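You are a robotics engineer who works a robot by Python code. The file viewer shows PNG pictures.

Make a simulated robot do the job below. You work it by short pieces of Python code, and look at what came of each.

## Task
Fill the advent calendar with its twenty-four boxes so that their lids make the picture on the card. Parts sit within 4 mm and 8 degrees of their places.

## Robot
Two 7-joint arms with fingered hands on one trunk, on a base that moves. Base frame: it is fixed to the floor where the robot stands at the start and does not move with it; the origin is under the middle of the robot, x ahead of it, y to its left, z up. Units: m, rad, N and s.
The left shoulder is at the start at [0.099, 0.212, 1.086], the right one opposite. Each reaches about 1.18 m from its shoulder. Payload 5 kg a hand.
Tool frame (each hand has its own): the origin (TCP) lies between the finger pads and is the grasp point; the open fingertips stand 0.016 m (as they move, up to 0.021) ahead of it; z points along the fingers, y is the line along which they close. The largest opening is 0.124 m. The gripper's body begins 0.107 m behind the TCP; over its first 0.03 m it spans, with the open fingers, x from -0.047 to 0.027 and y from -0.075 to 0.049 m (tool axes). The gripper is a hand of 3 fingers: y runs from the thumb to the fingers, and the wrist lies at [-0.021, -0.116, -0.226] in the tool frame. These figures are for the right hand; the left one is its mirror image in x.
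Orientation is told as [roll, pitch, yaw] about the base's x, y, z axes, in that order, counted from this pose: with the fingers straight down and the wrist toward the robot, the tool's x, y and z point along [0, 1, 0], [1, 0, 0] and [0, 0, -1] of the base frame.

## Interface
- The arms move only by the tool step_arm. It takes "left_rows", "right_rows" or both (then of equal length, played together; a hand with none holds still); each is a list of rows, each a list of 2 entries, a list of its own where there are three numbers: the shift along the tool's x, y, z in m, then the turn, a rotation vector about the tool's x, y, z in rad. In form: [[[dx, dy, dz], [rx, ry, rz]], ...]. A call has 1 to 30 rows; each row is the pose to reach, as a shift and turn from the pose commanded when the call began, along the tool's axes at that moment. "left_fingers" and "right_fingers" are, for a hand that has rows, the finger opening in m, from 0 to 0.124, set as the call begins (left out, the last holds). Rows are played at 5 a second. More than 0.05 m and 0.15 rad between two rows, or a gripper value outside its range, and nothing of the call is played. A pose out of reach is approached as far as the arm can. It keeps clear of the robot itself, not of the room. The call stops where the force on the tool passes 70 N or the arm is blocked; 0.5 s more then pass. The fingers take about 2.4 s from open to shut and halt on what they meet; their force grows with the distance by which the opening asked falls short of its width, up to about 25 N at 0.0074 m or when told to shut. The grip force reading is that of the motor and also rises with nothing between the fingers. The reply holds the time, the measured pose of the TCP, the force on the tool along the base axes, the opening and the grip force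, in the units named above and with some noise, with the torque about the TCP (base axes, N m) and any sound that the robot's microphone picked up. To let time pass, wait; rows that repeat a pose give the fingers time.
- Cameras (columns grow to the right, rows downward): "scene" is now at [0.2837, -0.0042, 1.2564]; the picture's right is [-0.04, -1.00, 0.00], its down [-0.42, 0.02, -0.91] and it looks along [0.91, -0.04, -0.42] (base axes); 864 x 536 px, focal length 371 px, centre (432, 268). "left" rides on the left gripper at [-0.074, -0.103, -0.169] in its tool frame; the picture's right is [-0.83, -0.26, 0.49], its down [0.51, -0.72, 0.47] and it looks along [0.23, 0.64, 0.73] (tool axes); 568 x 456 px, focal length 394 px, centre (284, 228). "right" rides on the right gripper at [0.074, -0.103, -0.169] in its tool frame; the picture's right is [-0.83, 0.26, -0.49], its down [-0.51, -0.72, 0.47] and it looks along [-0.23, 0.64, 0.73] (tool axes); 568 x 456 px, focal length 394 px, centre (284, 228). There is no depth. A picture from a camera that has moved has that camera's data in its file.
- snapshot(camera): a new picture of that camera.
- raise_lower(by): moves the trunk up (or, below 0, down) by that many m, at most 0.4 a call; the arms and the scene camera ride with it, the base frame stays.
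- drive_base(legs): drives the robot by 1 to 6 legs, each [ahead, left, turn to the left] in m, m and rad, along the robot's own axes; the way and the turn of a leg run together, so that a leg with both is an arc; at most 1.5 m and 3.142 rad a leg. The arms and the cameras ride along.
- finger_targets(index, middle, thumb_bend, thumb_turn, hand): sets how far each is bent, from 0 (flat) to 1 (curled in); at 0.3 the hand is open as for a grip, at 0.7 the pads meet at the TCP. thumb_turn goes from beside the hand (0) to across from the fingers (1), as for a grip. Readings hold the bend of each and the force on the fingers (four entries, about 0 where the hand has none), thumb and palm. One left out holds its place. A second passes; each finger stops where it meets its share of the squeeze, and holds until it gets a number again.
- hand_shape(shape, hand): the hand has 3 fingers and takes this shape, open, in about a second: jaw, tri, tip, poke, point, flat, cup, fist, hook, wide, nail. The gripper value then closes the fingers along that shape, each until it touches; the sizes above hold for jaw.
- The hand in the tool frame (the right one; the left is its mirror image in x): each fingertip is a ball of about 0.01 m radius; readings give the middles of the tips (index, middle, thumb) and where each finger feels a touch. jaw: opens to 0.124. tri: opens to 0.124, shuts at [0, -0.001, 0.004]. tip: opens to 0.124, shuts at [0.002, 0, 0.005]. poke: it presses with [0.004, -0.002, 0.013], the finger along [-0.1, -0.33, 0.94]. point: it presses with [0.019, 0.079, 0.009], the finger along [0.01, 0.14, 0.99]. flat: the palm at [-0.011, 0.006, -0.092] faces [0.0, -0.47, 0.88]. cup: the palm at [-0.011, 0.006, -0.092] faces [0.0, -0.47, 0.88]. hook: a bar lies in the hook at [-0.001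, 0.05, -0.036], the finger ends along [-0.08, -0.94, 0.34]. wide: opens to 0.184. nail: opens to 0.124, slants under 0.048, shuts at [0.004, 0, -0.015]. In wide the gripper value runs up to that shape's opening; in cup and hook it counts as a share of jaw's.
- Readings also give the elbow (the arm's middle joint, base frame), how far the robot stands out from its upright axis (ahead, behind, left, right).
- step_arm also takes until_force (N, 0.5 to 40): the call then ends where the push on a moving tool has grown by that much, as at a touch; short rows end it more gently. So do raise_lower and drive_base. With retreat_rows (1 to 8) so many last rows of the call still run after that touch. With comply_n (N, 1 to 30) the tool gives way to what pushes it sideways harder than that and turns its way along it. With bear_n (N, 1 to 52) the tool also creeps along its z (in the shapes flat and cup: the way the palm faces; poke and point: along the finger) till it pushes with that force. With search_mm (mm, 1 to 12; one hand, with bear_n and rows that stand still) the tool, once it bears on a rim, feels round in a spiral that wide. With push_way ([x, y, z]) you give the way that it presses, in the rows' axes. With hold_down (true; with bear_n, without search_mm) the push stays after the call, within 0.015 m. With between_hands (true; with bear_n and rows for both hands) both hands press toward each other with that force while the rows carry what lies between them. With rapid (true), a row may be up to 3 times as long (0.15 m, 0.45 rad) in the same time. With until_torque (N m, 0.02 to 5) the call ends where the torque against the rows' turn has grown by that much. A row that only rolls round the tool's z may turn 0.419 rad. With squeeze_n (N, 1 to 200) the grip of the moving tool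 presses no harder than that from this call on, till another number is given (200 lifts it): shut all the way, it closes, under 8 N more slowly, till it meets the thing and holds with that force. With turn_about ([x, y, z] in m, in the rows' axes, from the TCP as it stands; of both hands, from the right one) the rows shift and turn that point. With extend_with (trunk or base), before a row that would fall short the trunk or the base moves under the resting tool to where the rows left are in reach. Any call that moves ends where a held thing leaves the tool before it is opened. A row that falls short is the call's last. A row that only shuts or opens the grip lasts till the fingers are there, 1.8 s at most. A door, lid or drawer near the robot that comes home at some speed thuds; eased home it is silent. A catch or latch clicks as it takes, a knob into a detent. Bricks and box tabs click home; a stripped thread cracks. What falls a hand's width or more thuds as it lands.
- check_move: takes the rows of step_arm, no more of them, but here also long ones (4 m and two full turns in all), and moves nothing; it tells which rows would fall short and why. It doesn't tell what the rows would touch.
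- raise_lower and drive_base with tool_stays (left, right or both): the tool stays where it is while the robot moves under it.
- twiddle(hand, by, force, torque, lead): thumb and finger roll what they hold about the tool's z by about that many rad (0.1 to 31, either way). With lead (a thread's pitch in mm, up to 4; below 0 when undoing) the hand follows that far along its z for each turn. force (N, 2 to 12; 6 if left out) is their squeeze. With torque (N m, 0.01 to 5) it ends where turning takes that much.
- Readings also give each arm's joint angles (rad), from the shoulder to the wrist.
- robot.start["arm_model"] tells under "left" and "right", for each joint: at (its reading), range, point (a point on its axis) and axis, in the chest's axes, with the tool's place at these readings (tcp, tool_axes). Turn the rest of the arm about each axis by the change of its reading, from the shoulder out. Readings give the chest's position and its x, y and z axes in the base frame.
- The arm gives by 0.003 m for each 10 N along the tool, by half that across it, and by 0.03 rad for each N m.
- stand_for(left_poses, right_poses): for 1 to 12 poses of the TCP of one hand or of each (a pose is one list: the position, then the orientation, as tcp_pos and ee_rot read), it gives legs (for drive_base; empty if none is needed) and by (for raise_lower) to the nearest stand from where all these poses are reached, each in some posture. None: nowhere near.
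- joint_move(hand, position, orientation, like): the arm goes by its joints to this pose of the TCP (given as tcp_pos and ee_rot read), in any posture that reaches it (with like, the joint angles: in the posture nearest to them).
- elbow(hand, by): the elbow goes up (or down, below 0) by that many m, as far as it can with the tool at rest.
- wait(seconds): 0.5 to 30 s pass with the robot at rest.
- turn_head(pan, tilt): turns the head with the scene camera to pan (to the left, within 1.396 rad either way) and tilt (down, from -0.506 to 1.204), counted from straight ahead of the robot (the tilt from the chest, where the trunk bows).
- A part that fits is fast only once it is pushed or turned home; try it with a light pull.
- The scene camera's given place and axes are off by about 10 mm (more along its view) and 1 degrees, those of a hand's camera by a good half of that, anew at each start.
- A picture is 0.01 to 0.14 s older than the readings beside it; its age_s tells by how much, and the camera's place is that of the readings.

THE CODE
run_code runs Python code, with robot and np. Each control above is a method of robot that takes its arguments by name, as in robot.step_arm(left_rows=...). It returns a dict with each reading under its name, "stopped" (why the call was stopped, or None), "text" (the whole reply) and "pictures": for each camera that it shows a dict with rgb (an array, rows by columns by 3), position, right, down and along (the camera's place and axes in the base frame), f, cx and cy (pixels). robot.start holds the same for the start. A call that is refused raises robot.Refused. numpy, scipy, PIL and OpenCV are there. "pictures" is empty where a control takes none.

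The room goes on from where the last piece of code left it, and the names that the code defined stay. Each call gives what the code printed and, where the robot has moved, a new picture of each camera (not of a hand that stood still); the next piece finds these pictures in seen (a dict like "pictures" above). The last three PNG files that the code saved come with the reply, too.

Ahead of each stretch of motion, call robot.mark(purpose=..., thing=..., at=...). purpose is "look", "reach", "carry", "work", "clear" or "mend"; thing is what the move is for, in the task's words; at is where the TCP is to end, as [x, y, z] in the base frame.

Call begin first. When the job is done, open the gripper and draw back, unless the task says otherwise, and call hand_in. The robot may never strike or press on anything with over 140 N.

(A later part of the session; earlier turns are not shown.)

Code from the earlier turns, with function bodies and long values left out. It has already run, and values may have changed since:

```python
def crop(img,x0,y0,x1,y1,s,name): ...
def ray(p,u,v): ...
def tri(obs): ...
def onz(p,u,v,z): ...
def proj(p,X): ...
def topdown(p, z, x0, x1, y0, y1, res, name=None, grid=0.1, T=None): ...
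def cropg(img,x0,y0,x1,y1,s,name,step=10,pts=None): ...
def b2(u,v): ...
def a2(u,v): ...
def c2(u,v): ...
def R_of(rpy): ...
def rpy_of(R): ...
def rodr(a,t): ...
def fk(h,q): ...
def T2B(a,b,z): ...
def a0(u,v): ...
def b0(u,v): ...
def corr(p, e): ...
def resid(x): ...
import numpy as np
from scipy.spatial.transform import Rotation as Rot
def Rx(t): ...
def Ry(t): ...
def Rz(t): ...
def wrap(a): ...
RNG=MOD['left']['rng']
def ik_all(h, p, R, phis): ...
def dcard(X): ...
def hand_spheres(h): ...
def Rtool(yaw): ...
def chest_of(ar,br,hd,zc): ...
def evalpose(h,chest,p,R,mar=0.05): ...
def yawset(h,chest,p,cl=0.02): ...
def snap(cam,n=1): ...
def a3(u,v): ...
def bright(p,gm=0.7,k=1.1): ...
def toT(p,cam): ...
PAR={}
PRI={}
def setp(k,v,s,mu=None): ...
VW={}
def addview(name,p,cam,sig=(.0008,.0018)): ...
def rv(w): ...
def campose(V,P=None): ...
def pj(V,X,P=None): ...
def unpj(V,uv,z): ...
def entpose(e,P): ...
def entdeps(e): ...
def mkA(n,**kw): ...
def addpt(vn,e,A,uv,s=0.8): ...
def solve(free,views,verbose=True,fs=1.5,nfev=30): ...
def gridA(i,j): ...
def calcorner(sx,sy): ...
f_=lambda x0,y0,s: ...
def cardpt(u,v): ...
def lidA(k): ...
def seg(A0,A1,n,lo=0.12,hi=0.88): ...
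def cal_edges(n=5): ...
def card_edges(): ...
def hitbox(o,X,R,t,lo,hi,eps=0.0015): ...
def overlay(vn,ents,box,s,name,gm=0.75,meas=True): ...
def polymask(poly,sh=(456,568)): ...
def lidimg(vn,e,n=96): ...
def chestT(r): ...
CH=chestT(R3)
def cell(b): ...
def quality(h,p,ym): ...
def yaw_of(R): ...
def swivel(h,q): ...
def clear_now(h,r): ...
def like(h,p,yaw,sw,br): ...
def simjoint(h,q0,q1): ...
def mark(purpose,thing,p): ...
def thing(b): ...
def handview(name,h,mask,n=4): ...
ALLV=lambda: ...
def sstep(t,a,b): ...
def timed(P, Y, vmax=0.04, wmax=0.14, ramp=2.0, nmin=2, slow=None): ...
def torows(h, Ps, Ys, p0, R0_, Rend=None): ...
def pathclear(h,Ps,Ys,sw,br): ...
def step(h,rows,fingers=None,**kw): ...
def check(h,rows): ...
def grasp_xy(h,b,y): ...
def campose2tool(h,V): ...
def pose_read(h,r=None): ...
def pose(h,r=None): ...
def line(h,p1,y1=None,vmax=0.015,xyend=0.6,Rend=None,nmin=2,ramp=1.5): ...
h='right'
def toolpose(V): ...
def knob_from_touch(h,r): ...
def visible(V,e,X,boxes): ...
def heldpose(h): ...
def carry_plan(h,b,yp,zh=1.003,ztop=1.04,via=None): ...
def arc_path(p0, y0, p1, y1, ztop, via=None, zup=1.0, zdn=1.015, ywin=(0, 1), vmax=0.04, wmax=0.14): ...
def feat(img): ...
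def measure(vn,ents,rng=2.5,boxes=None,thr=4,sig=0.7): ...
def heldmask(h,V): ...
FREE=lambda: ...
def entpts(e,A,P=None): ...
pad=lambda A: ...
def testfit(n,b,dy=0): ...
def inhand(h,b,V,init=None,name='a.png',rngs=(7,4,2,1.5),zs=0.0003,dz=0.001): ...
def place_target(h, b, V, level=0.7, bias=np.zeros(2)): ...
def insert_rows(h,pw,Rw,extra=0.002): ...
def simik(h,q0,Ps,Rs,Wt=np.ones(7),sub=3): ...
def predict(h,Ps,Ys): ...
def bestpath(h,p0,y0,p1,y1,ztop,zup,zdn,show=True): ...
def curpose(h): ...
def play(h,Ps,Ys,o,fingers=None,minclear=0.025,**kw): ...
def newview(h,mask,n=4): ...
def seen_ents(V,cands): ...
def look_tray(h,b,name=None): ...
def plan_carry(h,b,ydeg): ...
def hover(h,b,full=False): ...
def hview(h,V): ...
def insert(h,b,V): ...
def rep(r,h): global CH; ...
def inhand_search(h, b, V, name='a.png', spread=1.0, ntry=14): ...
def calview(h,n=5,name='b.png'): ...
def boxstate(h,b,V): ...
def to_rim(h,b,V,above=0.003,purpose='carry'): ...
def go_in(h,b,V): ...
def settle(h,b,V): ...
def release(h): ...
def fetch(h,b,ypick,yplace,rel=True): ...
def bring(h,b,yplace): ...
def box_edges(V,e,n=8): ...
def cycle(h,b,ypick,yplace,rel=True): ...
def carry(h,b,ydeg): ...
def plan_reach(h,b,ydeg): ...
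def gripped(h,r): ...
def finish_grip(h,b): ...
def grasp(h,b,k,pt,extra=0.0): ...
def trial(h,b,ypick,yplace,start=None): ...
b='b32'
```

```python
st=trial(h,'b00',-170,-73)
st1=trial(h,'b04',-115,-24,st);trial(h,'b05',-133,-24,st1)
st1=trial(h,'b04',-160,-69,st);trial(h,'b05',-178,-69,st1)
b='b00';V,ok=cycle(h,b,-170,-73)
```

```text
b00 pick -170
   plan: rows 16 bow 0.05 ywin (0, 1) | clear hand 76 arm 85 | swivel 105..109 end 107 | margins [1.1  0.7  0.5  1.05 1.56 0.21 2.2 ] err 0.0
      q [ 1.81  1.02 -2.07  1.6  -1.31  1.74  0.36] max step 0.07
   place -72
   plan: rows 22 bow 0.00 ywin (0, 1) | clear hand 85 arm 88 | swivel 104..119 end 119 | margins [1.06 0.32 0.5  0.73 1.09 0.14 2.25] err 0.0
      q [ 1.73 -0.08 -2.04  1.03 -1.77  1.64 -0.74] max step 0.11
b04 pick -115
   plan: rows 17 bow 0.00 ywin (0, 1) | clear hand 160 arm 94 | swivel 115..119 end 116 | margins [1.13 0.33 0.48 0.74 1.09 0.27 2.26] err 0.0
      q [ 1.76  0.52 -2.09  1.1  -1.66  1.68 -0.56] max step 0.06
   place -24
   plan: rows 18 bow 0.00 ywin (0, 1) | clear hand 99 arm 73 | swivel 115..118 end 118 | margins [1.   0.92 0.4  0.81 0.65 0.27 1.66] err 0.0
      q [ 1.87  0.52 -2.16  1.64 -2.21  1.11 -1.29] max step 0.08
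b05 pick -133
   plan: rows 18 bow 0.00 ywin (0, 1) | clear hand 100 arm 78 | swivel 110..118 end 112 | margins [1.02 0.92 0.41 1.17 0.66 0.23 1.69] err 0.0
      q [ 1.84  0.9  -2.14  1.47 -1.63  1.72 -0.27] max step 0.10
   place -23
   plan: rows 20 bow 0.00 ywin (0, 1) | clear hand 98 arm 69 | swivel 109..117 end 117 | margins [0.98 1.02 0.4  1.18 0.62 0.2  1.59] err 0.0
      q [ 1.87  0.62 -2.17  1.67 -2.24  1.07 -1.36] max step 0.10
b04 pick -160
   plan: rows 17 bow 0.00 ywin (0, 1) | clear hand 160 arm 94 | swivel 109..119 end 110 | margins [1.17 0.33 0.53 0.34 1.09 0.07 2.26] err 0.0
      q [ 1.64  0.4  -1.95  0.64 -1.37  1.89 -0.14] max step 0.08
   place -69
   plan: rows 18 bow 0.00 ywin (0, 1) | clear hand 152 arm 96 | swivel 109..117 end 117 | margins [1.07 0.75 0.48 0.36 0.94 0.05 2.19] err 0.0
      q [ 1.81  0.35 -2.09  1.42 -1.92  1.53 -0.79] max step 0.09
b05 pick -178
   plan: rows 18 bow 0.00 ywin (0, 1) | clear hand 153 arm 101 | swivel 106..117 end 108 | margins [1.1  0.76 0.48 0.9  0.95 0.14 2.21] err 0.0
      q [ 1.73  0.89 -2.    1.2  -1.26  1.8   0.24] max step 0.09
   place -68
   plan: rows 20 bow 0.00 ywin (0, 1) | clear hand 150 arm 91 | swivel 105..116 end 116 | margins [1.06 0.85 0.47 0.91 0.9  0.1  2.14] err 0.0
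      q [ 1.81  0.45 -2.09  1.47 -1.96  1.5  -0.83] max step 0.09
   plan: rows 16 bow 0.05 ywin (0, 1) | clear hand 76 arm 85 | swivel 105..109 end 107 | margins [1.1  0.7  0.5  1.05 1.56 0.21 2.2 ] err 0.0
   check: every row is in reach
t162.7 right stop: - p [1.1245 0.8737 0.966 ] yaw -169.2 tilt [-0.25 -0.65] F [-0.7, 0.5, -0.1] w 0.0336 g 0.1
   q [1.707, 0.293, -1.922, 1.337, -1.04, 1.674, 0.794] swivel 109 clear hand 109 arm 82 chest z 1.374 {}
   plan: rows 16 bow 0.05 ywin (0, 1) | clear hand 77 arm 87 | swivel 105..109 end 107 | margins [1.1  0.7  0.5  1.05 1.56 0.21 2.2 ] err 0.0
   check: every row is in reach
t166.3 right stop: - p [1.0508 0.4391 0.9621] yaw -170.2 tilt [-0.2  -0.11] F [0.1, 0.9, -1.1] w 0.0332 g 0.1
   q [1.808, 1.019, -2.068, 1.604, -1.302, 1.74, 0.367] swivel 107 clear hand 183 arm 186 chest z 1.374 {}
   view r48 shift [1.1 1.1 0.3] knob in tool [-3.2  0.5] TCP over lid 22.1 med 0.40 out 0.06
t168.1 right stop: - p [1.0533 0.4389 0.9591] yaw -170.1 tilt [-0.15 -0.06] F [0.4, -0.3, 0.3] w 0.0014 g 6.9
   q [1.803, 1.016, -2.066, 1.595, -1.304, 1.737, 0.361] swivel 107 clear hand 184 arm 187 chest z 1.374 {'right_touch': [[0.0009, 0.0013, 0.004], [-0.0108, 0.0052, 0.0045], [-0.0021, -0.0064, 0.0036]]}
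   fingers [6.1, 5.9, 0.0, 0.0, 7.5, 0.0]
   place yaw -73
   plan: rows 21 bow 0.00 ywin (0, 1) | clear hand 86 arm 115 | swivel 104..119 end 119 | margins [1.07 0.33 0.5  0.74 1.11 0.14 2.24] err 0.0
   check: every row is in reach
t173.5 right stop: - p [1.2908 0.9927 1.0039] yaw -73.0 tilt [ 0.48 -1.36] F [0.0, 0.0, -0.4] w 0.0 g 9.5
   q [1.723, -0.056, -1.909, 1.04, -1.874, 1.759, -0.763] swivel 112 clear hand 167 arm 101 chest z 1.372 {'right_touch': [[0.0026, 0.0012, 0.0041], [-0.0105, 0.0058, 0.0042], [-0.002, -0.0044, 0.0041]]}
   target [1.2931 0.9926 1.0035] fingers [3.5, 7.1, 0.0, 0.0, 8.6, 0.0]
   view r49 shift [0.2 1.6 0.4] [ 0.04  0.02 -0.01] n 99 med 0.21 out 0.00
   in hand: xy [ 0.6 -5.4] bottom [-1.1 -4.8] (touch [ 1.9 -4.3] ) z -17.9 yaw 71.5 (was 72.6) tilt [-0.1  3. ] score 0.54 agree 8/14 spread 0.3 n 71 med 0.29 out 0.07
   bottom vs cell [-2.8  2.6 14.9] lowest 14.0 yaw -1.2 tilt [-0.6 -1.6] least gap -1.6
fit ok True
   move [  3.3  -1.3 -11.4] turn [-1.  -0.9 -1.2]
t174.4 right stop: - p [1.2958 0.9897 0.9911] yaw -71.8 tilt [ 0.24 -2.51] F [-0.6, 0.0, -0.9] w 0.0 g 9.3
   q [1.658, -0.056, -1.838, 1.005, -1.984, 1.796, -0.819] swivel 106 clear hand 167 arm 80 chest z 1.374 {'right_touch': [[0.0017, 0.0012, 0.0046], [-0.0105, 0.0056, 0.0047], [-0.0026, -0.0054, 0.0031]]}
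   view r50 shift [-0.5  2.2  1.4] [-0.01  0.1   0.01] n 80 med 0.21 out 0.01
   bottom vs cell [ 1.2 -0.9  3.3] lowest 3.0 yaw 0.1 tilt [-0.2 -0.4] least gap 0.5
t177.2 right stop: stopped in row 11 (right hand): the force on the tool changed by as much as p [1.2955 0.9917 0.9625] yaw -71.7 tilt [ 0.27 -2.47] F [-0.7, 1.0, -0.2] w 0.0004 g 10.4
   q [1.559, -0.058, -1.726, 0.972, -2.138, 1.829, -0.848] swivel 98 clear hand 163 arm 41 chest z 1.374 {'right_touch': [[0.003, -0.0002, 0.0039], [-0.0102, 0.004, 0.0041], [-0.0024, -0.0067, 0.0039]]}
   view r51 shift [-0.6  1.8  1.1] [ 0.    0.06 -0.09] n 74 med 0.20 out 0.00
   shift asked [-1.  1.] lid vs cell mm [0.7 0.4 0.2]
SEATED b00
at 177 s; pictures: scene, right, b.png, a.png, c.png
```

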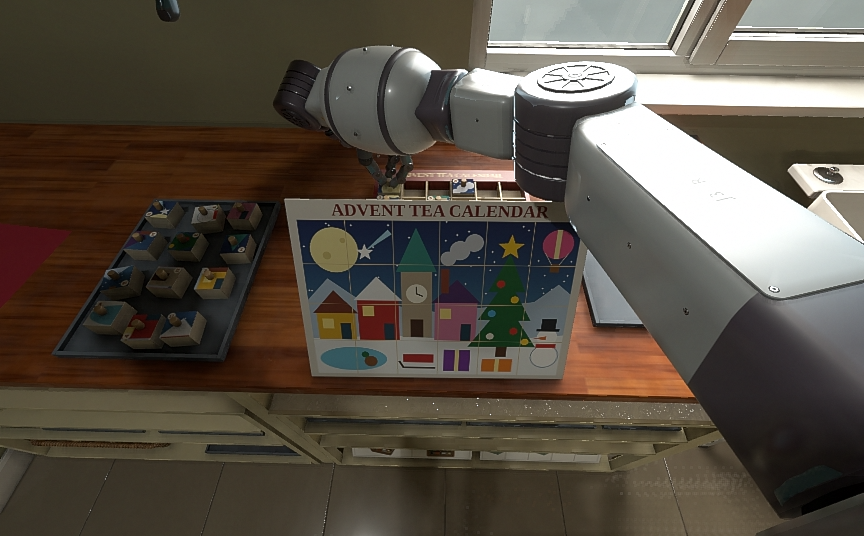

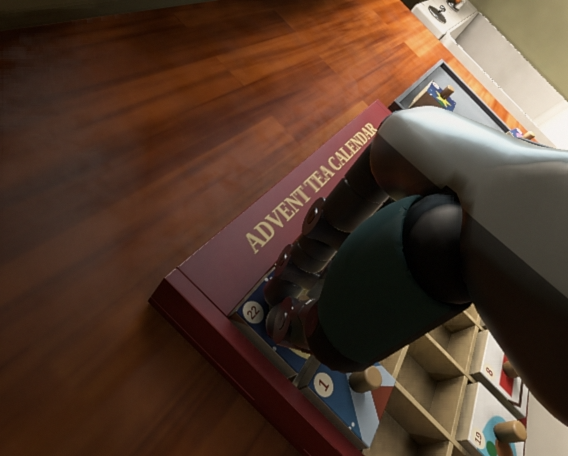

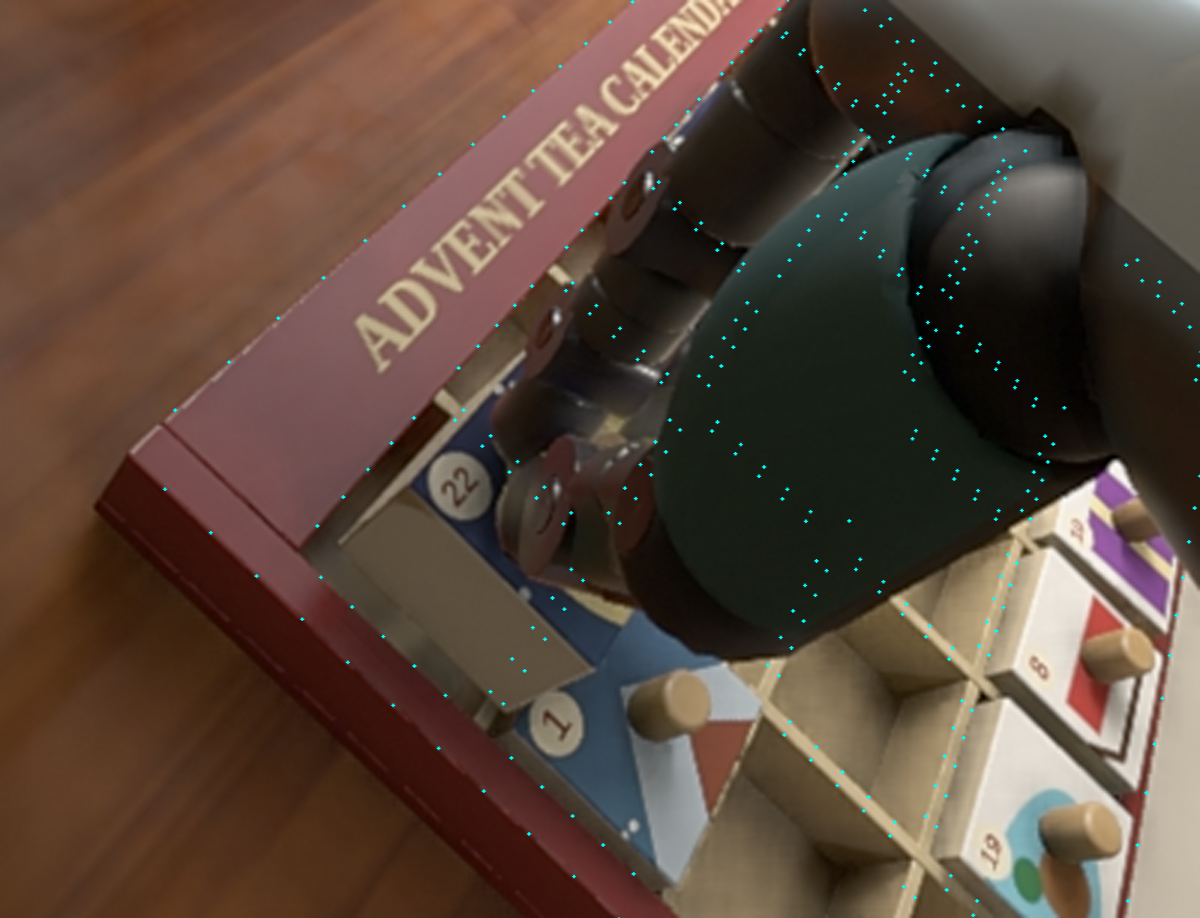

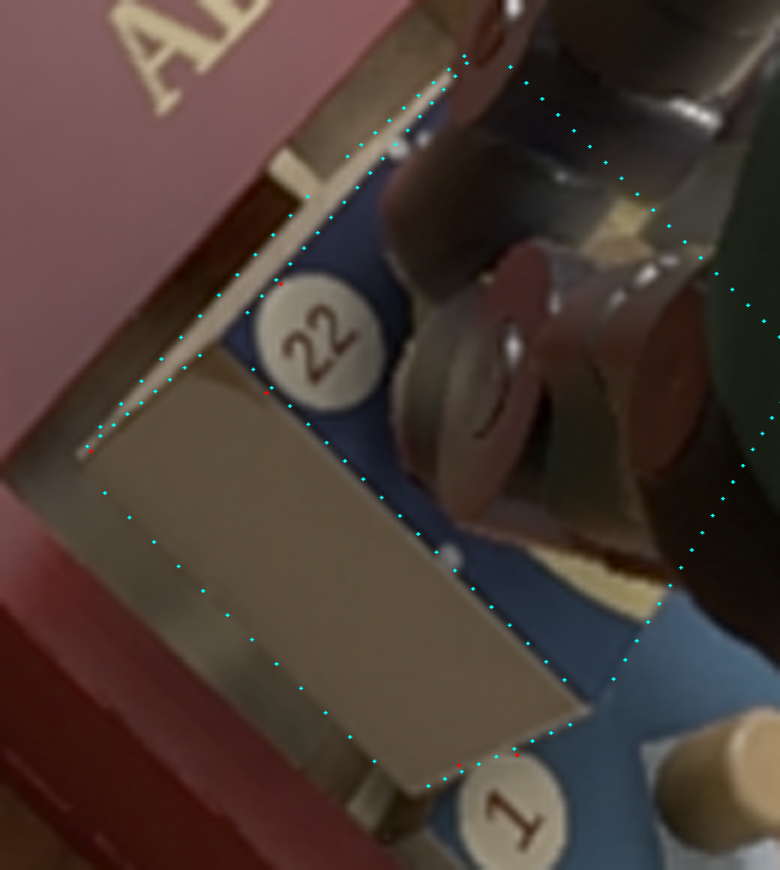

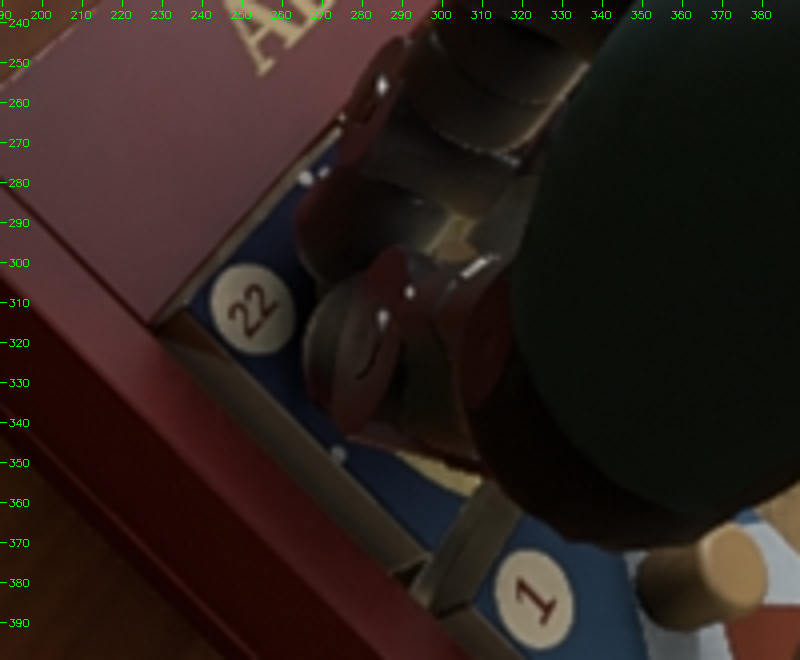

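```python
QLO=RNG[:,0].copy()+0.02;QHI=RNG[:,1].copy()-0.02;QLO[1]=-0.056
def simik(h,q0,Ps,Rs,Wt=np.ones(7),sub=3):
    Cp,CR=CH;q=np.array(q0,float);out=[]
    p_,R_,_,_=fk(h,q);pp=CR@p_+Cp;RR=CR@R_
    for p,R in zip(Ps,Rs):
        w=Rot.from_matrix(R@RR.T).as_rotvec()
        for k in range(1,sub+2):
            u=min(1,k/sub);pt=CR.T@(pp+(p-pp)*u-Cp);Rq=CR.T@rv(w*u)@RR
            pc,Rc,Pj,Aj=fk(h,q);J=np.r_[np.cross(Aj,pc-Pj).T,Aj.T];e=np.r_[pt-pc,Rot.from_matrix(Rq@Rc.T).as_rotvec()]
            dq=J.T@np.linalg.solve(J@J.T+1e-5*np.eye(6),e)
            if q[1]+dq[1]<QLO[1]:
                d1=QLO[1]-q[1];J2=J.copy();J2[:,1]=0;dq=J2.T@np.linalg.solve(J2@J2.T+1e-5*np.eye(6),e-J[:,1]*d1);dq[1]=d1
            q=q+dq
        pp,RR=p,R;out.append(q.copy())
    return np.array(out)
def card_check():
    V=addview('sc',snap('scene',4),'scene');keep=PAR['card'].copy();out=[]
    for rng in (4,2):
        measure('sc',['card','cal'],rng=rng,boxes=[]);solve(['v_sc'],['sc'],verbose=False,nfev=4)
    for e,A,uv,n,s in V['meas']: out.append((e,len(uv),round(float(np.median(np.abs(((pj(V,entpts(e,A))-uv)*n).sum(1)))),2)))
    print('scene fit',out,(PAR['v_sc']*1e3).round(1));del VW['sc'];PAR.pop('v_sc');PRI.pop('v_sc')
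card_check()
st1=trial(h,'b04',-115,-24);trial(h,'b05',-133,-24,st1)
st1=trial(h,'b04',-155,-64);trial(h,'b05',-178,-69,st1)
Ps,Ys,o,Q,jm=plan_reach(h,'b04',-120);print(np.c_[Ps,np.degrees(Ys),o[:,:2]*1e3,o[:,3],Q[:,[1,5]]].round(3))
```

```text
scene fit [('card', 71, 0.15), ('cal', 113, 0.24)] [ 0.2  0.2  0.1  0.2 -0.3  0.6]
b04 pick -115
   plan: rows 17 bow 0.00 ywin (0.3, 1) | clear hand 165 arm 48 | swivel 92..97 end 93 | margins [1.34 0.37 0.86 0.7  0.74 0.06 2.15] err 0.0
      q [ 1.54  0.58 -1.63  1.09 -2.01  1.88 -0.62] max step 0.08
   place -24
   plan: rows 18 bow 0.00 ywin (0, 1) | clear hand 99 arm 43 | swivel 92..99 end 99 | margins [1.27 0.98 0.78 0.8  0.5  0.06 1.49] err 0.0
      q [ 1.62  0.6  -1.79  1.64 -2.36  1.3  -1.47] max step 0.09
b05 pick -133
   plan: rows 18 bow 0.00 ywin (0, 1) | clear hand 100 arm 48 | swivel 91..99 end 93 | margins [1.3  1.01 0.78 1.17 0.51 0.   1.52] err 0.0
      q [ 1.49  0.96 -1.6   1.47 -1.88  1.94 -0.31] max step 0.10
   place -23
   plan: rows 20 bow 0.00 ywin (0, 1) | clear hand 98 arm 51 | swivel 90..98 end 98 | margins [ 1.28  1.1   0.79  1.17  0.49 -0.03  1.42] err 0.0
      q [ 1.6   0.7  -1.77  1.66 -2.38  1.25 -1.54] max step 0.10
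b04 pick -155
   plan: rows 17 bow 0.00 ywin (0, 1) | clear hand 165 arm 48 | swivel 83..97 end 84 | margins [ 1.36  0.37  0.86  0.38  0.74 -0.11  2.16] err 0.0
      q [ 1.48  0.43 -1.44  0.68 -1.85  2.04 -0.2 ] max step 0.08
   place -64
   plan: rows 18 bow 0.00 ywin (0, 1) | clear hand 143 arm 46 | swivel 83..96 end 96 | margins [ 1.32  0.84  0.85  0.4   0.63 -0.13  2.01] err 0.0
      q [ 1.57  0.44 -1.72  1.45 -2.23  1.71 -0.97] max step 0.08
b05 pick -178
   plan: rows 19 bow 0.00 ywin (0, 1) | clear hand 144 arm 51 | swivel 82..96 end 83 | margins [ 1.35  0.85  0.85  0.9   0.64 -0.13  2.03] err 0.0
      q [ 1.36  0.91 -1.34  1.2  -1.59  2.05  0.28] max step 0.09
   place -68
   plan: rows 20 bow 0.00 ywin (0, 1) | clear hand 150 arm 52 | swivel 81..95 end 95 | margins [ 1.34  0.92  0.87  0.91  0.63 -0.17  2.02] err 0.0
      q [ 1.56  0.52 -1.69  1.46 -2.23  1.72 -0.96] max step 0.10
   plan: rows 17 bow 0.00 ywin (0.3, 1) | clear hand 165 arm 48 | swivel 91..97 end 92 | margins [1.34 0.37 0.86 0.7  0.74 0.03 2.15] err 0.0
[[   1.296    0.992    0.971  -71.657  165.053   48.041   96.53    -0.034    1.814]
 [   1.296    0.988    0.994  -71.657  169.315   62.359   96.531   -0.017    1.839]
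 [   1.296    0.965    1.012  -71.657  174.268   74.65    96.533    0.04     1.859]
 [   1.296    0.927    1.015  -71.657  175.531   78.251   96.553    0.117    1.859]
 [   1.296    0.889    1.015  -71.657  175.719   79.423   96.61     0.192    1.851]
 [   1.296    0.851    1.015  -73.072  178.349   79.912   96.48     0.259    1.85 ]
 [   1.296    0.813    1.015  -77.577  186.531   79.281   95.909    0.31     1.869]
 [   1.297    0.775    1.015  -83.383  197.449   81.105   95.156    0.356    1.894]
 [   1.297    0.737    1.015  -89.189  208.746   84.357   94.419    0.399    1.916]
 [   1.297    0.699    1.015  -94.994  220.307   91.425   93.705    0.439    1.935]
 [   1.297    0.661    1.015 -100.8    232.011   99.876   93.021    0.477    1.951]
 [   1.297    0.623    1.015 -106.606  240.741  111.406   92.373    0.511    1.964]
 [   1.298    0.585    1.015 -112.411  249.032  125.192   91.763    0.541    1.974]
 [   1.298    0.548    1.011 -117.789  261.094  137.852   91.321    0.564    1.975]
 [   1.298    0.527    0.992 -119.924  267.664  138.949   91.519    0.572    1.95 ]
 [   1.298    0.526    0.969 -120.     265.003  129.818   91.922    0.562    1.921]
 [   1.298    0.526    0.96  -120.     264.335  126.456   92.07     0.557    1.91 ]]
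at 177 s; pictures: none, as the robot has not moved
```

```python
for a_,b_ in [((-70,21),(-88,21)),((-35,56),(-50,59))]:
    st1=trial(h,'b04',*a_);trial(h,'b05',*b_,st1)
```

```text
b04 pick -70
   plan: rows 17 bow 0.00 ywin (0, 1) | clear hand 165 arm 48 | swivel 97..98 end 98 | margins [1.31 0.37 0.8  0.7  0.63 0.15 1.88] err 0.0
      q [ 1.6   0.76 -1.77  1.45 -2.23  1.55 -1.11] max step 0.08
   place 21
   plan: rows 18 bow 0.00 ywin (0, 1) | clear hand 113 arm 69 | swivel 97..100 end 100 | margins [1.24 1.13 0.75 1.16 0.59 0.4  0.64] err 0.0
      q [ 1.63  0.73 -1.81  1.62 -2.14  0.75 -2.32] max step 0.14
b05 pick -88
   plan: rows 18 bow 0.00 ywin (0, 1) | clear hand 67 arm 71 | swivel 95..100 end 97 | margins [1.27 1.13 0.75 1.33 0.51 0.29 0.67] err 0.0
      q [ 1.57  1.1  -1.75  1.75 -2.21  1.68 -0.87] max step 0.15
   place 22
   plan: rows 20 bow 0.00 ywin (0, 1) | clear hand 94 arm 91 | swivel 94..99 end 99 | margins [1.25 1.21 0.77 1.32 0.54 0.26 0.52] err 0.0
      q [ 1.62  0.81 -1.8   1.62 -2.08  0.72 -2.45] max step 0.17
b04 pick -35
   plan: rows 17 bow 0.00 ywin (0, 1) | clear hand 133 arm 48 | swivel 97..100 end 100 | margins [1.27 0.37 0.74 0.7  0.53 0.16 1.42] err 0.0
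      q [ 1.64  0.9  -1.83  1.6  -2.33  1.17 -1.55] max step 0.10
   place 56
   plan: rows 18 bow 0.00 ywin (0, 1) | clear hand 118 arm 110 | swivel 97..100 end 98 | margins [ 1.22  1.12  0.74  1.14  0.54  0.79 -0.5 ] err 0.0
      q [ 1.59  0.72 -1.74  1.44 -1.42  0.68 -3.5 ] max step 0.21
b05 pick -50
   plan: rows 18 bow 0.00 ywin (0, 1) | clear hand 62 arm 107 | swivel 96..100 end 99 | margins [ 1.23  1.12  0.71  1.15  0.45  0.68 -0.5 ] err 0.0
      q [ 1.63  1.25 -1.85  1.9  -2.41  1.29 -1.37] max step 0.23
   place 60
   plan: rows 20 bow 0.00 ywin (0, 1) | clear hand 77 arm 141 | swivel 95..98 end 96 | margins [ 1.21  1.18  0.72  1.1   0.46  0.66 -0.74] err 0.0
      q [ 1.57  0.78 -1.71  1.4  -1.29  0.73 -3.74] max step 0.23
at 177 s; pictures: none, as the robot has not moved
```

```python
b='b04';V,ok=cycle(h,b,-70,21)
```

```text
plan: rows 17 bow 0.00 ywin (0, 1) | clear hand 165 arm 48 | swivel 97..98 end 98 | margins [1.31 0.37 0.8  0.7  0.63 0.15 1.88] err 0.0
   check: every row is in reach
t180.4 right stop: - p [1.2957 0.9928 0.9658] yaw -71.8 tilt [ 0.31 -2.45] F [0.9, 0.1, -0.5] w 0.0364 g 0.0
   q [1.562, -0.054, -1.724, 0.981, -2.135, 1.834, -0.846] swivel 98 clear hand 163 arm 43 chest z 1.374 {}
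   plan: rows 17 bow 0.00 ywin (0, 1) | clear hand 166 arm 50 | swivel 97..98 end 98 | margins [1.31 0.37 0.8  0.7  0.63 0.15 1.88] err 0.0
   check: every row is in reach
t184.4 right stop: - p [1.2966 0.53   0.9631] yaw -69.9 tilt [-0.16 -0.25] F [-0.4, 0.3, -0.4] w 0.0364 g 0.1
   q [1.649, 0.75, -1.834, 1.454, -2.194, 1.524, -1.091] swivel 101 clear hand 166 arm 124 chest z 1.373 {}
   view r52 shift [-0.8 -0.4  0.4] knob in tool [-3.1  1.9] TCP over lid 23.2 med 0.52 out 0.08
t186.3 right stop: - p [1.297  0.5293 0.9587] yaw -69.8 tilt [-0.15 -0.22] F [-0.3, -0.1, 1.0] w 0.0 g 7.6
   q [1.644, 0.749, -1.834, 1.449, -2.196, 1.518, -1.089] swivel 101 clear hand 166 arm 122 chest z 1.373 {'right_touch': [[0.0011, 0.0046, 0.0054], [-0.0092, 0.0052, 0.0065], [-0.0016, -0.0068, 0.006]]}
   fingers [3.4, 4.7, 0.0, 0.1, 6.2, 0.0]
   place yaw 21
   plan: rows 16 bow 0.00 ywin (0, 1) | clear hand 111 arm 89 | swivel 100..102 end 102 | margins [1.2  1.14 0.7  1.16 0.61 0.43 0.69] err 0.0
   check: every row is in reach
t190.1 right stop: - p [1.2859 0.7703 1.0045] yaw 20.9 tilt [1.17 0.55] F [-0.1, 0.6, -0.6] w 0.0008 g 6.9
   q [1.73, 0.74, -1.873, 1.672, -2.119, 0.754, -2.278] swivel 103 clear hand 109 arm 86 chest z 1.373 {'right_touch': [[0.0018, 0.005, 0.0047], [-0.0095, 0.0045, 0.0053], [0.0002, -0.0053, 0.0053]]}
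   target [1.2852 0.7695 1.0035] fingers [4.7, 5.3, 0.0, 0.0, 6.6, 0.1]
   view r53 shift [-0.4  0.4 -0.8] [-0.12  0.01 -0.04] n 168 med 0.22 out 0.02
   in hand: xy [ 2.1 -3.8] bottom [ 2.  -3.2] (touch [ 0.9 -3.3] ) z -17.5 yaw -22.4 (was -21.3) tilt [0.5 0.7] score 0.58 agree 14/14 spread 0.1 n 78 med 0.21 out 0.08
   bottom vs cell [ 1.6  2.9 14.9] lowest 14.1 yaw -1.1 tilt [-0.7 -1.2] least gap -1.6
fit ok True
   move [ -1.   -1.9 -11.3] turn [ 1.1 -0.7 -1.1]
t191.0 right stop: - p [1.2842 0.7696 0.9945] yaw 21.7 tilt [ 0.43 -0.34] F [-0.3, -0.7, -0.7] w 0.0 g 6.9
   q [1.738, 0.728, -1.904, 1.66, -2.1, 0.74, -2.297] swivel 104 clear hand 109 arm 84 chest z 1.373 {'right_touch': [[0.0023, 0.0064, 0.0047], [-0.0087, 0.0049, 0.005], [0.0005, -0.0053, 0.0051]]}
   view r54 shift [ 0.3 -0.5 -1.3] [-0.1   0.03  0.  ] n 173 med 0.22 out 0.02
   bottom vs cell [-0.   0.6  4.3] lowest 4.1 yaw -0.3 tilt [ 0.1 -0.3] least gap 1.0
t193.9 right stop: stopped in row 11 (right hand): the force on the tool changed by as much as p [1.2841 0.768  0.9619] yaw 21.6 tilt [ 0.23 -0.26] F [-0.7, 0.1, -0.1] w 0.0008 g 9.5
   q [1.695, 0.719, -1.906, 1.635, -2.143, 0.712, -2.279] swivel 104 clear hand 108 arm 69 chest z 1.373 {'right_touch': [[0.0028, 0.0052, 0.0053], [-0.0095, 0.0049, 0.0047], [-0.0012, -0.0055, 0.0046]]}
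   view r55 shift [ 0.4 -0.1  0.2] [-0.14 -0.04  0.07] n 156 med 0.23 out 0.03
   shift asked [-0.  -0.4] lid vs cell mm [ 0.  -0.9 -0.9]
SEATED b04
at 194 s; pictures: scene, right, b.png, a.png, c.png
```

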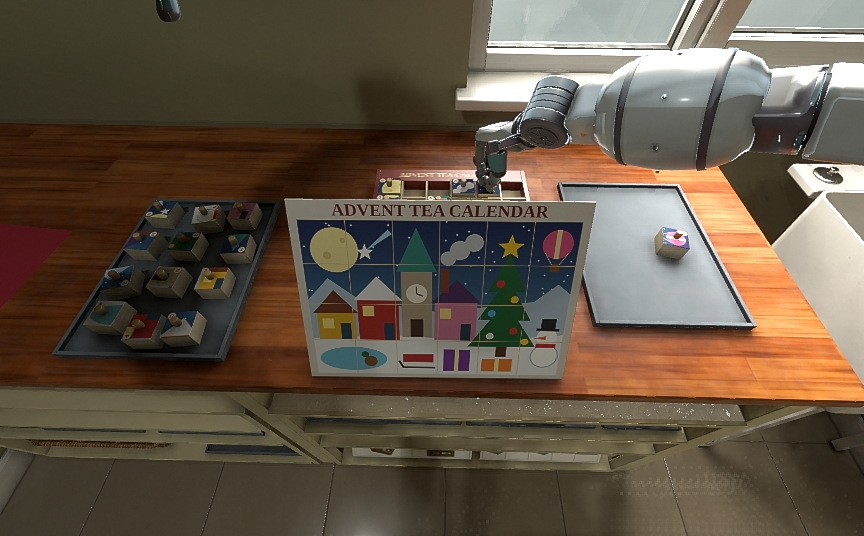

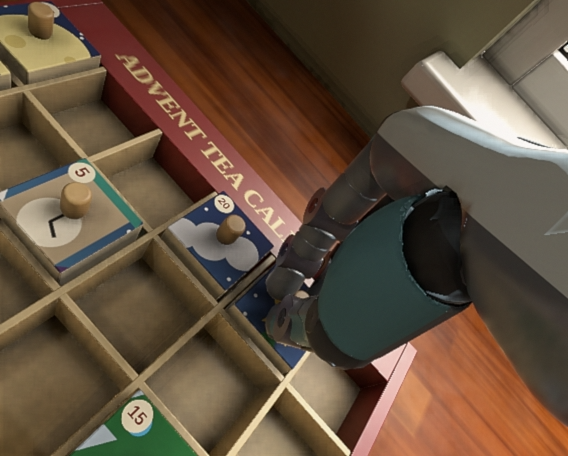

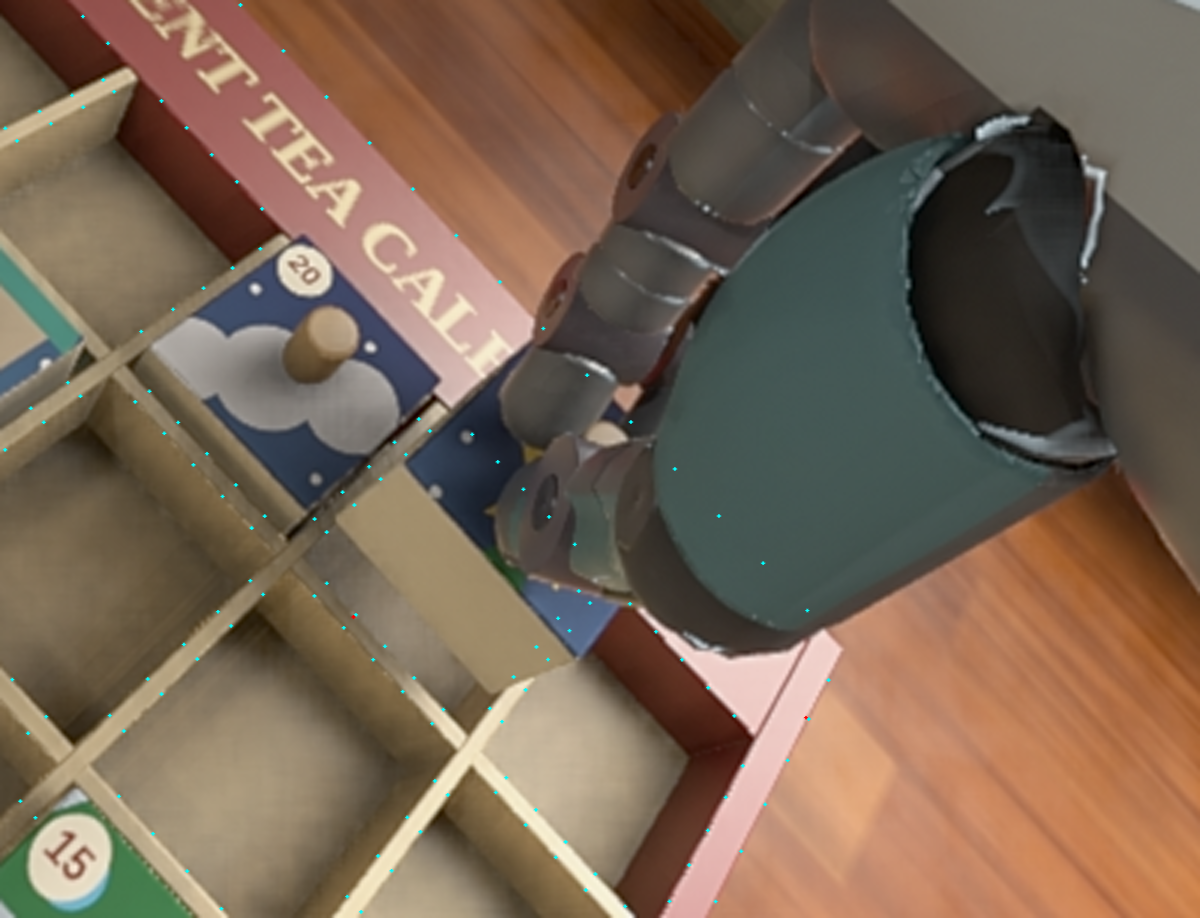

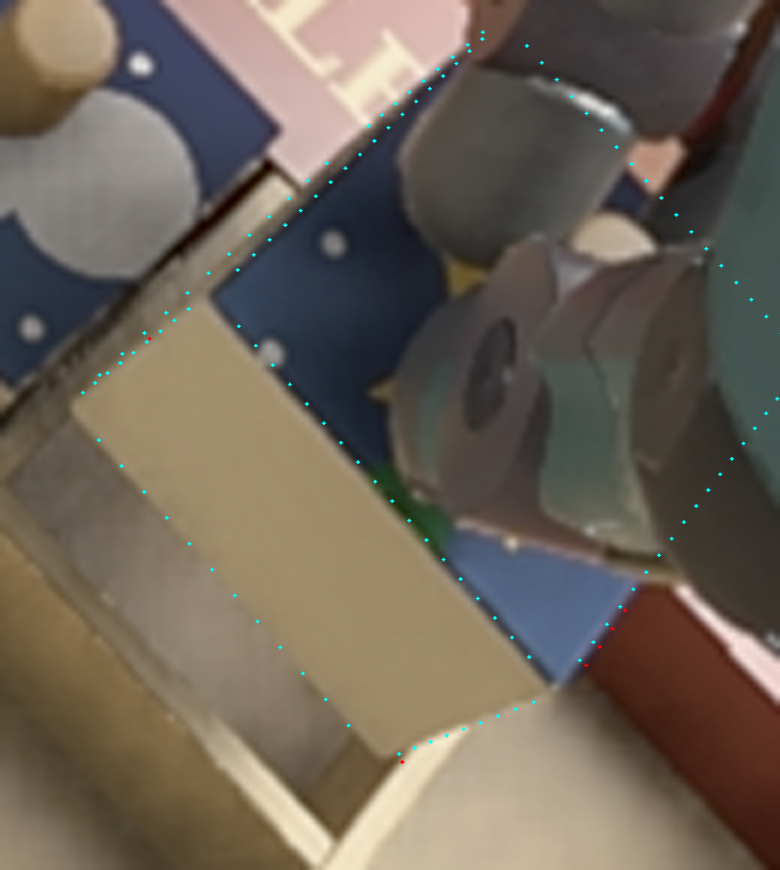

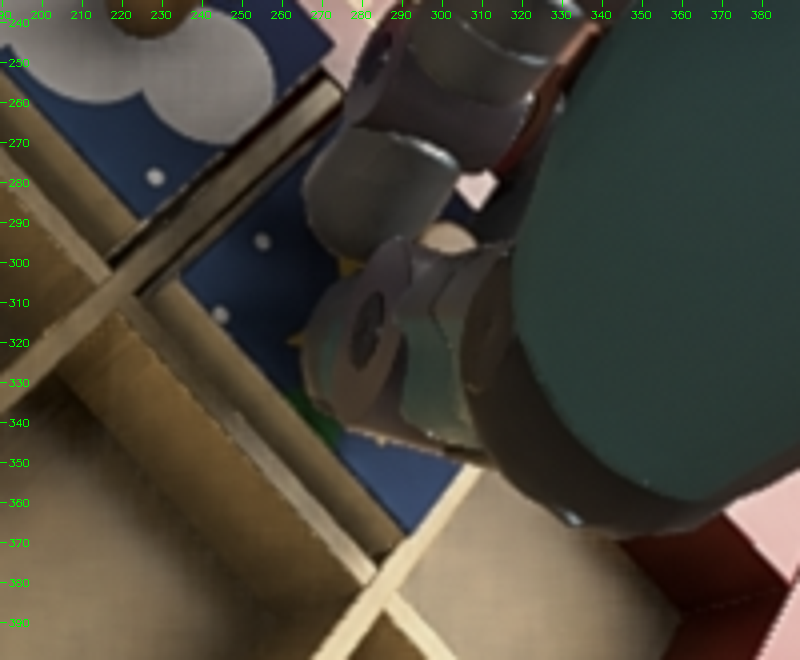

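```python
b='b05';V,ok=cycle(h,b,-90,19)
```

```text
plan: rows 18 bow 0.00 ywin (0, 1) | clear hand 65 arm 69 | swivel 98..104 end 100 | margins [1.21 1.12 0.66 1.34 0.53 0.3  0.71] err 0.0
   check: every row is in reach
t195.9 right stop: - p [1.2858 0.7666 0.9663] yaw 21.6 tilt [ 0.41 -0.27] F [-0.5, 0.5, 0.4] w 0.0356 g 0.1
   q [1.7, 0.721, -1.904, 1.639, -2.14, 0.716, -2.281] swivel 104 clear hand 110 arm 71 chest z 1.373 {}
   plan: rows 18 bow 0.00 ywin (0, 1) | clear hand 66 arm 70 | swivel 98..104 end 100 | margins [1.21 1.13 0.66 1.34 0.53 0.3  0.7 ] err 0.0
   check: every row is in reach
t199.9 right stop: - p [1.1463 0.3964 0.9615] yaw -89.7 tilt [ 0.26 -0.12] F [-0.2, 0.4, -0.3] w 0.0356 g 0.1
   q [1.639, 1.086, -1.84, 1.745, -2.171, 1.662, -0.824] swivel 99 clear hand 133 arm 138 chest z 1.373 {}
   view r56 shift [ 0.   2.8 -0.9] knob in tool [-5.7  3.8] TCP over lid 20.3 med 0.47 out 0.10
t201.7 right stop: - p [1.1455 0.3966 0.959 ] yaw -89.7 tilt [ 0.19 -0.04] F [0.2, -0.1, 0.2] w 0.0002 g 7.3
   q [1.637, 1.087, -1.841, 1.745, -2.173, 1.658, -0.826] swivel 100 clear hand 133 arm 138 chest z 1.373 {'right_touch': [[0.0013, 0.0039, 0.0048], [-0.0094, 0.0047, 0.0066], [-0.0016, -0.0056, 0.004]]}
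   fingers [1.2, 3.0, 0.0, 0.0, 3.8, 0.1]
   place yaw 20
   plan: rows 18 bow 0.00 ywin (0, 1) | clear hand 91 arm 96 | swivel 96..102 end 102 | margins [1.19 1.22 0.7  1.37 0.56 0.27 0.62] err 0.0
   check: every row is in reach
t205.8 right stop: - p [1.2846 0.7114 1.004 ] yaw 19.6 tilt [1.15 0.43] F [-0.9, -0.1, -0.1] w 0.0016 g 6.7
   q [1.728, 0.827, -1.871, 1.677, -2.08, 0.73, -2.356] swivel 102 clear hand 108 arm 101 chest z 1.374 {'right_touch': [[0.0007, 0.0047, 0.0033], [-0.0107, 0.0063, 0.0045], [-0.0013, -0.0038, 0.0055]]}
   target [1.2849 0.7135 1.0035] fingers [4.3, 9.1, 0.0, 0.0, 7.9, 0.1]
   view r57 shift [ 0.   0.9 -0.3] [-0.12  0.02  0.1 ] n 144 med 0.21 out 0.04
   in hand: xy [ 2.3 -4. ] bottom [ 0.7 -2.7] (touch [ 2.  -5.1] ) z -17.9 yaw -29.0 (was -20.1) tilt [3.3 0.7] score 0.60 agree 8/14 spread 0.8 n 61 med 0.26 out 0.03
   bottom vs cell [-0.4  0.4 14.5] lowest 13.0 yaw -8.9 tilt [ 2.  -1.5] least gap -2.2
fit ok False
NOT YET b05
at 206 s; pictures: scene, right, b.png, a.png
```

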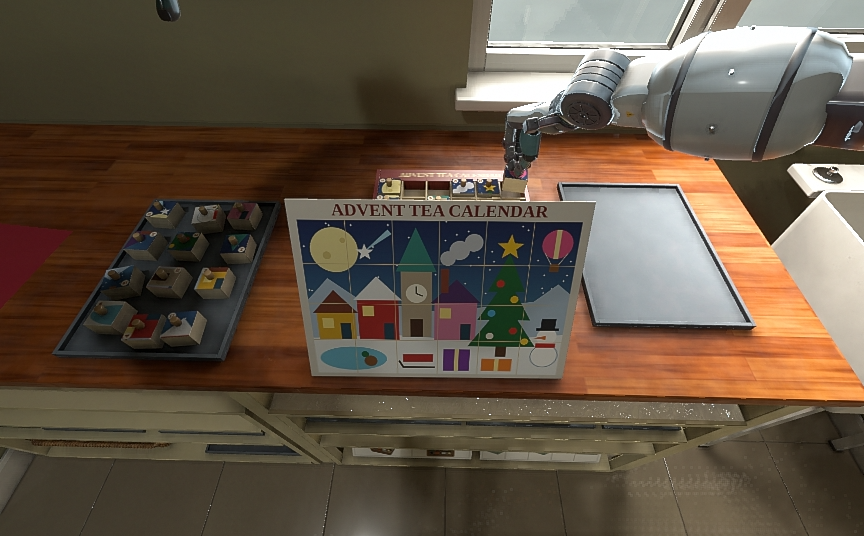

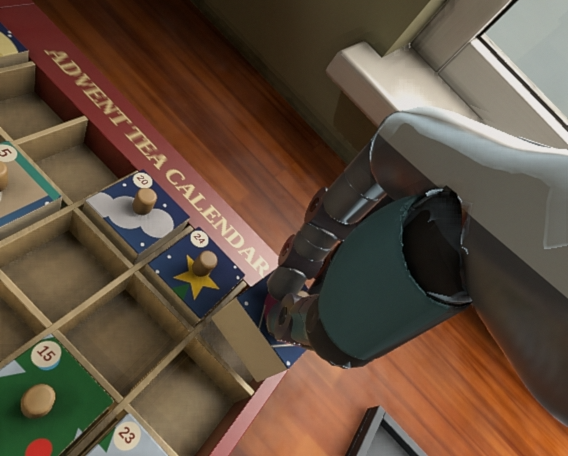

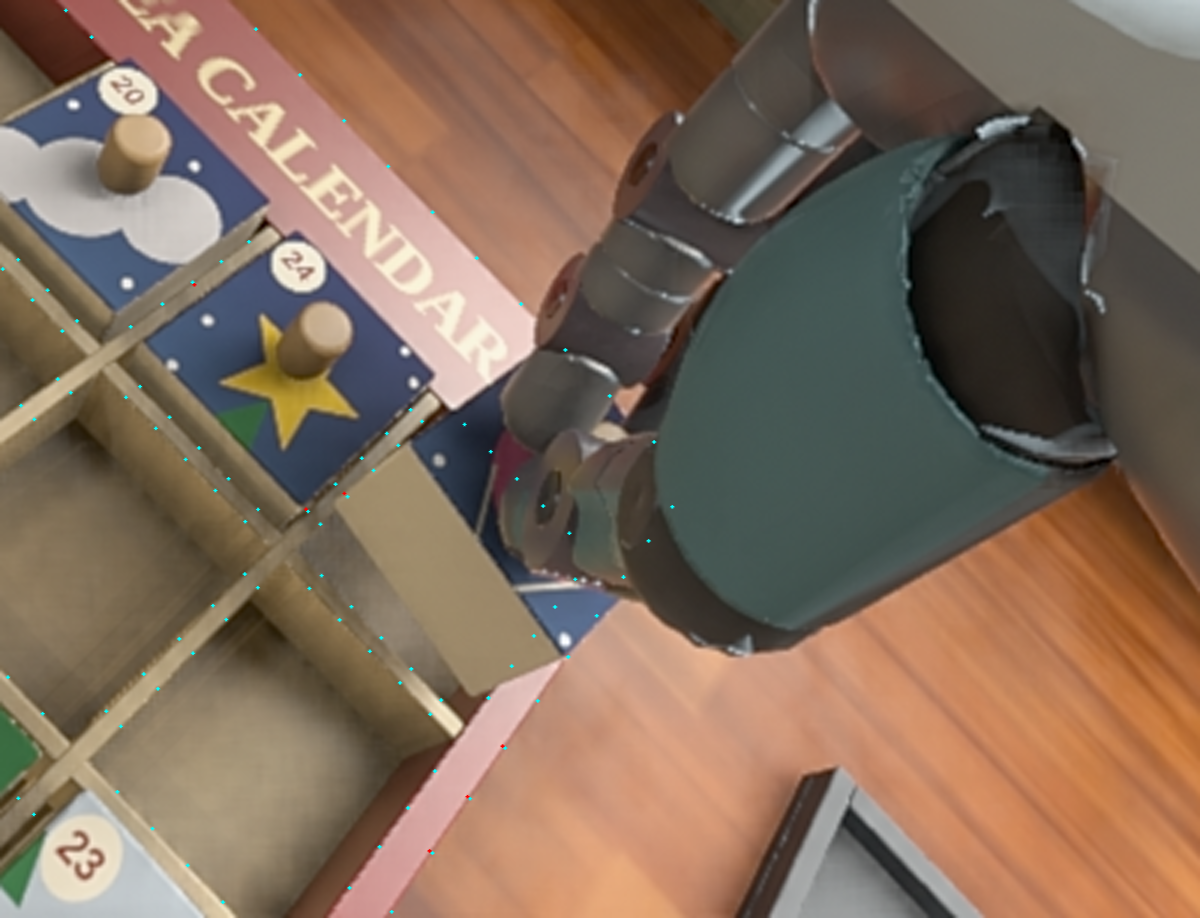

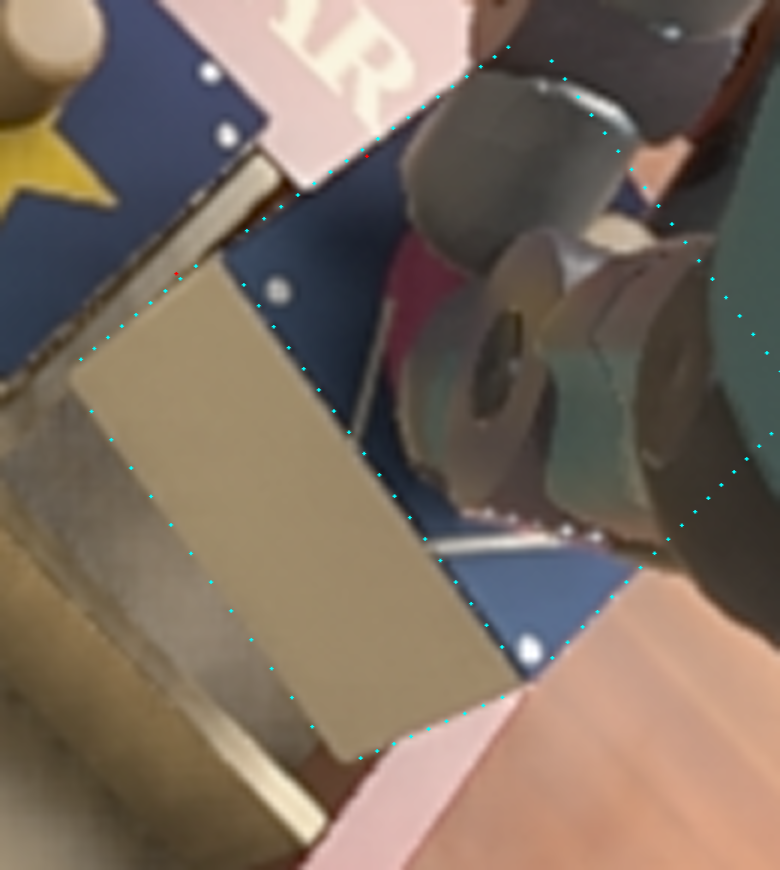

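```python
ok=inhand_search(h,b,V,spread=0.7);boxstate(h,b,V)
if ok: ok=settle(h,b,V)
print(ok)
```

```text
in hand: xy [ 2.3 -4. ] bottom [ 0.6 -2.7] (touch [ 2.  -5.1] ) z -17.8 yaw -29.4 (was -29.0) tilt [3.3 0.5] score 0.60 agree 14/14 spread 0.0 n 61 med 0.28 out 0.03
   bottom vs cell [-0.5  0.3 14.6] lowest 13.2 yaw -9.3 tilt [ 2.1 -1.3] least gap -2.4
   move [ -1.5   0.1 -11. ] turn [-1.3 -1.4 -9.3]
t206.8 right stop: - p [1.2834 0.7128 0.9917] yaw 28.9 tilt [ 3.11 -0.12] F [0.0, -0.6, -0.6] w 0.0003 g 7.0
   q [1.738, 0.834, -1.909, 1.663, -2.005, 0.618, -2.56] swivel 103 clear hand 98 arm 101 chest z 1.374 {'right_touch': [[0.0012, 0.0052, 0.0045], [-0.0103, 0.0059, 0.0051], [-0.0026, -0.0037, 0.0035]]}
   view r58 shift [0.  0.6 0.6] [-0.1   0.02  0.04] n 165 med 0.19 out 0.04
   bottom vs cell [0.5 1.2 3.3] lowest 3.1 yaw -0.1 tilt [ 0.2 -0.3] least gap 0.4
t209.8 right stop: stopped in row 11 (right hand): the force on the tool changed by as much as p [1.2832 0.7111 0.9634] yaw 29.1 tilt [ 3.   -0.26] F [0.1, 0.0, -0.7] w 0.0015 g 8.5
   q [1.696, 0.824, -1.911, 1.642, -2.049, 0.592, -2.546] swivel 104 clear hand 103 arm 92 chest z 1.374 {'right_touch': [[0.0016, 0.005, 0.0041], [-0.0103, 0.0062, 0.0046], [-0.0023, -0.004, 0.0054]]}
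   view r59 shift [-1.1  1.8 -0.8] [-0.16  0.01  0.06] n 155 med 0.22 out 0.05
   shift asked [-0.4 -1.1] lid vs cell mm [-0.6  0.5 -0.5]
True
at 210 s; pictures: scene, right, a.png, c.png
```

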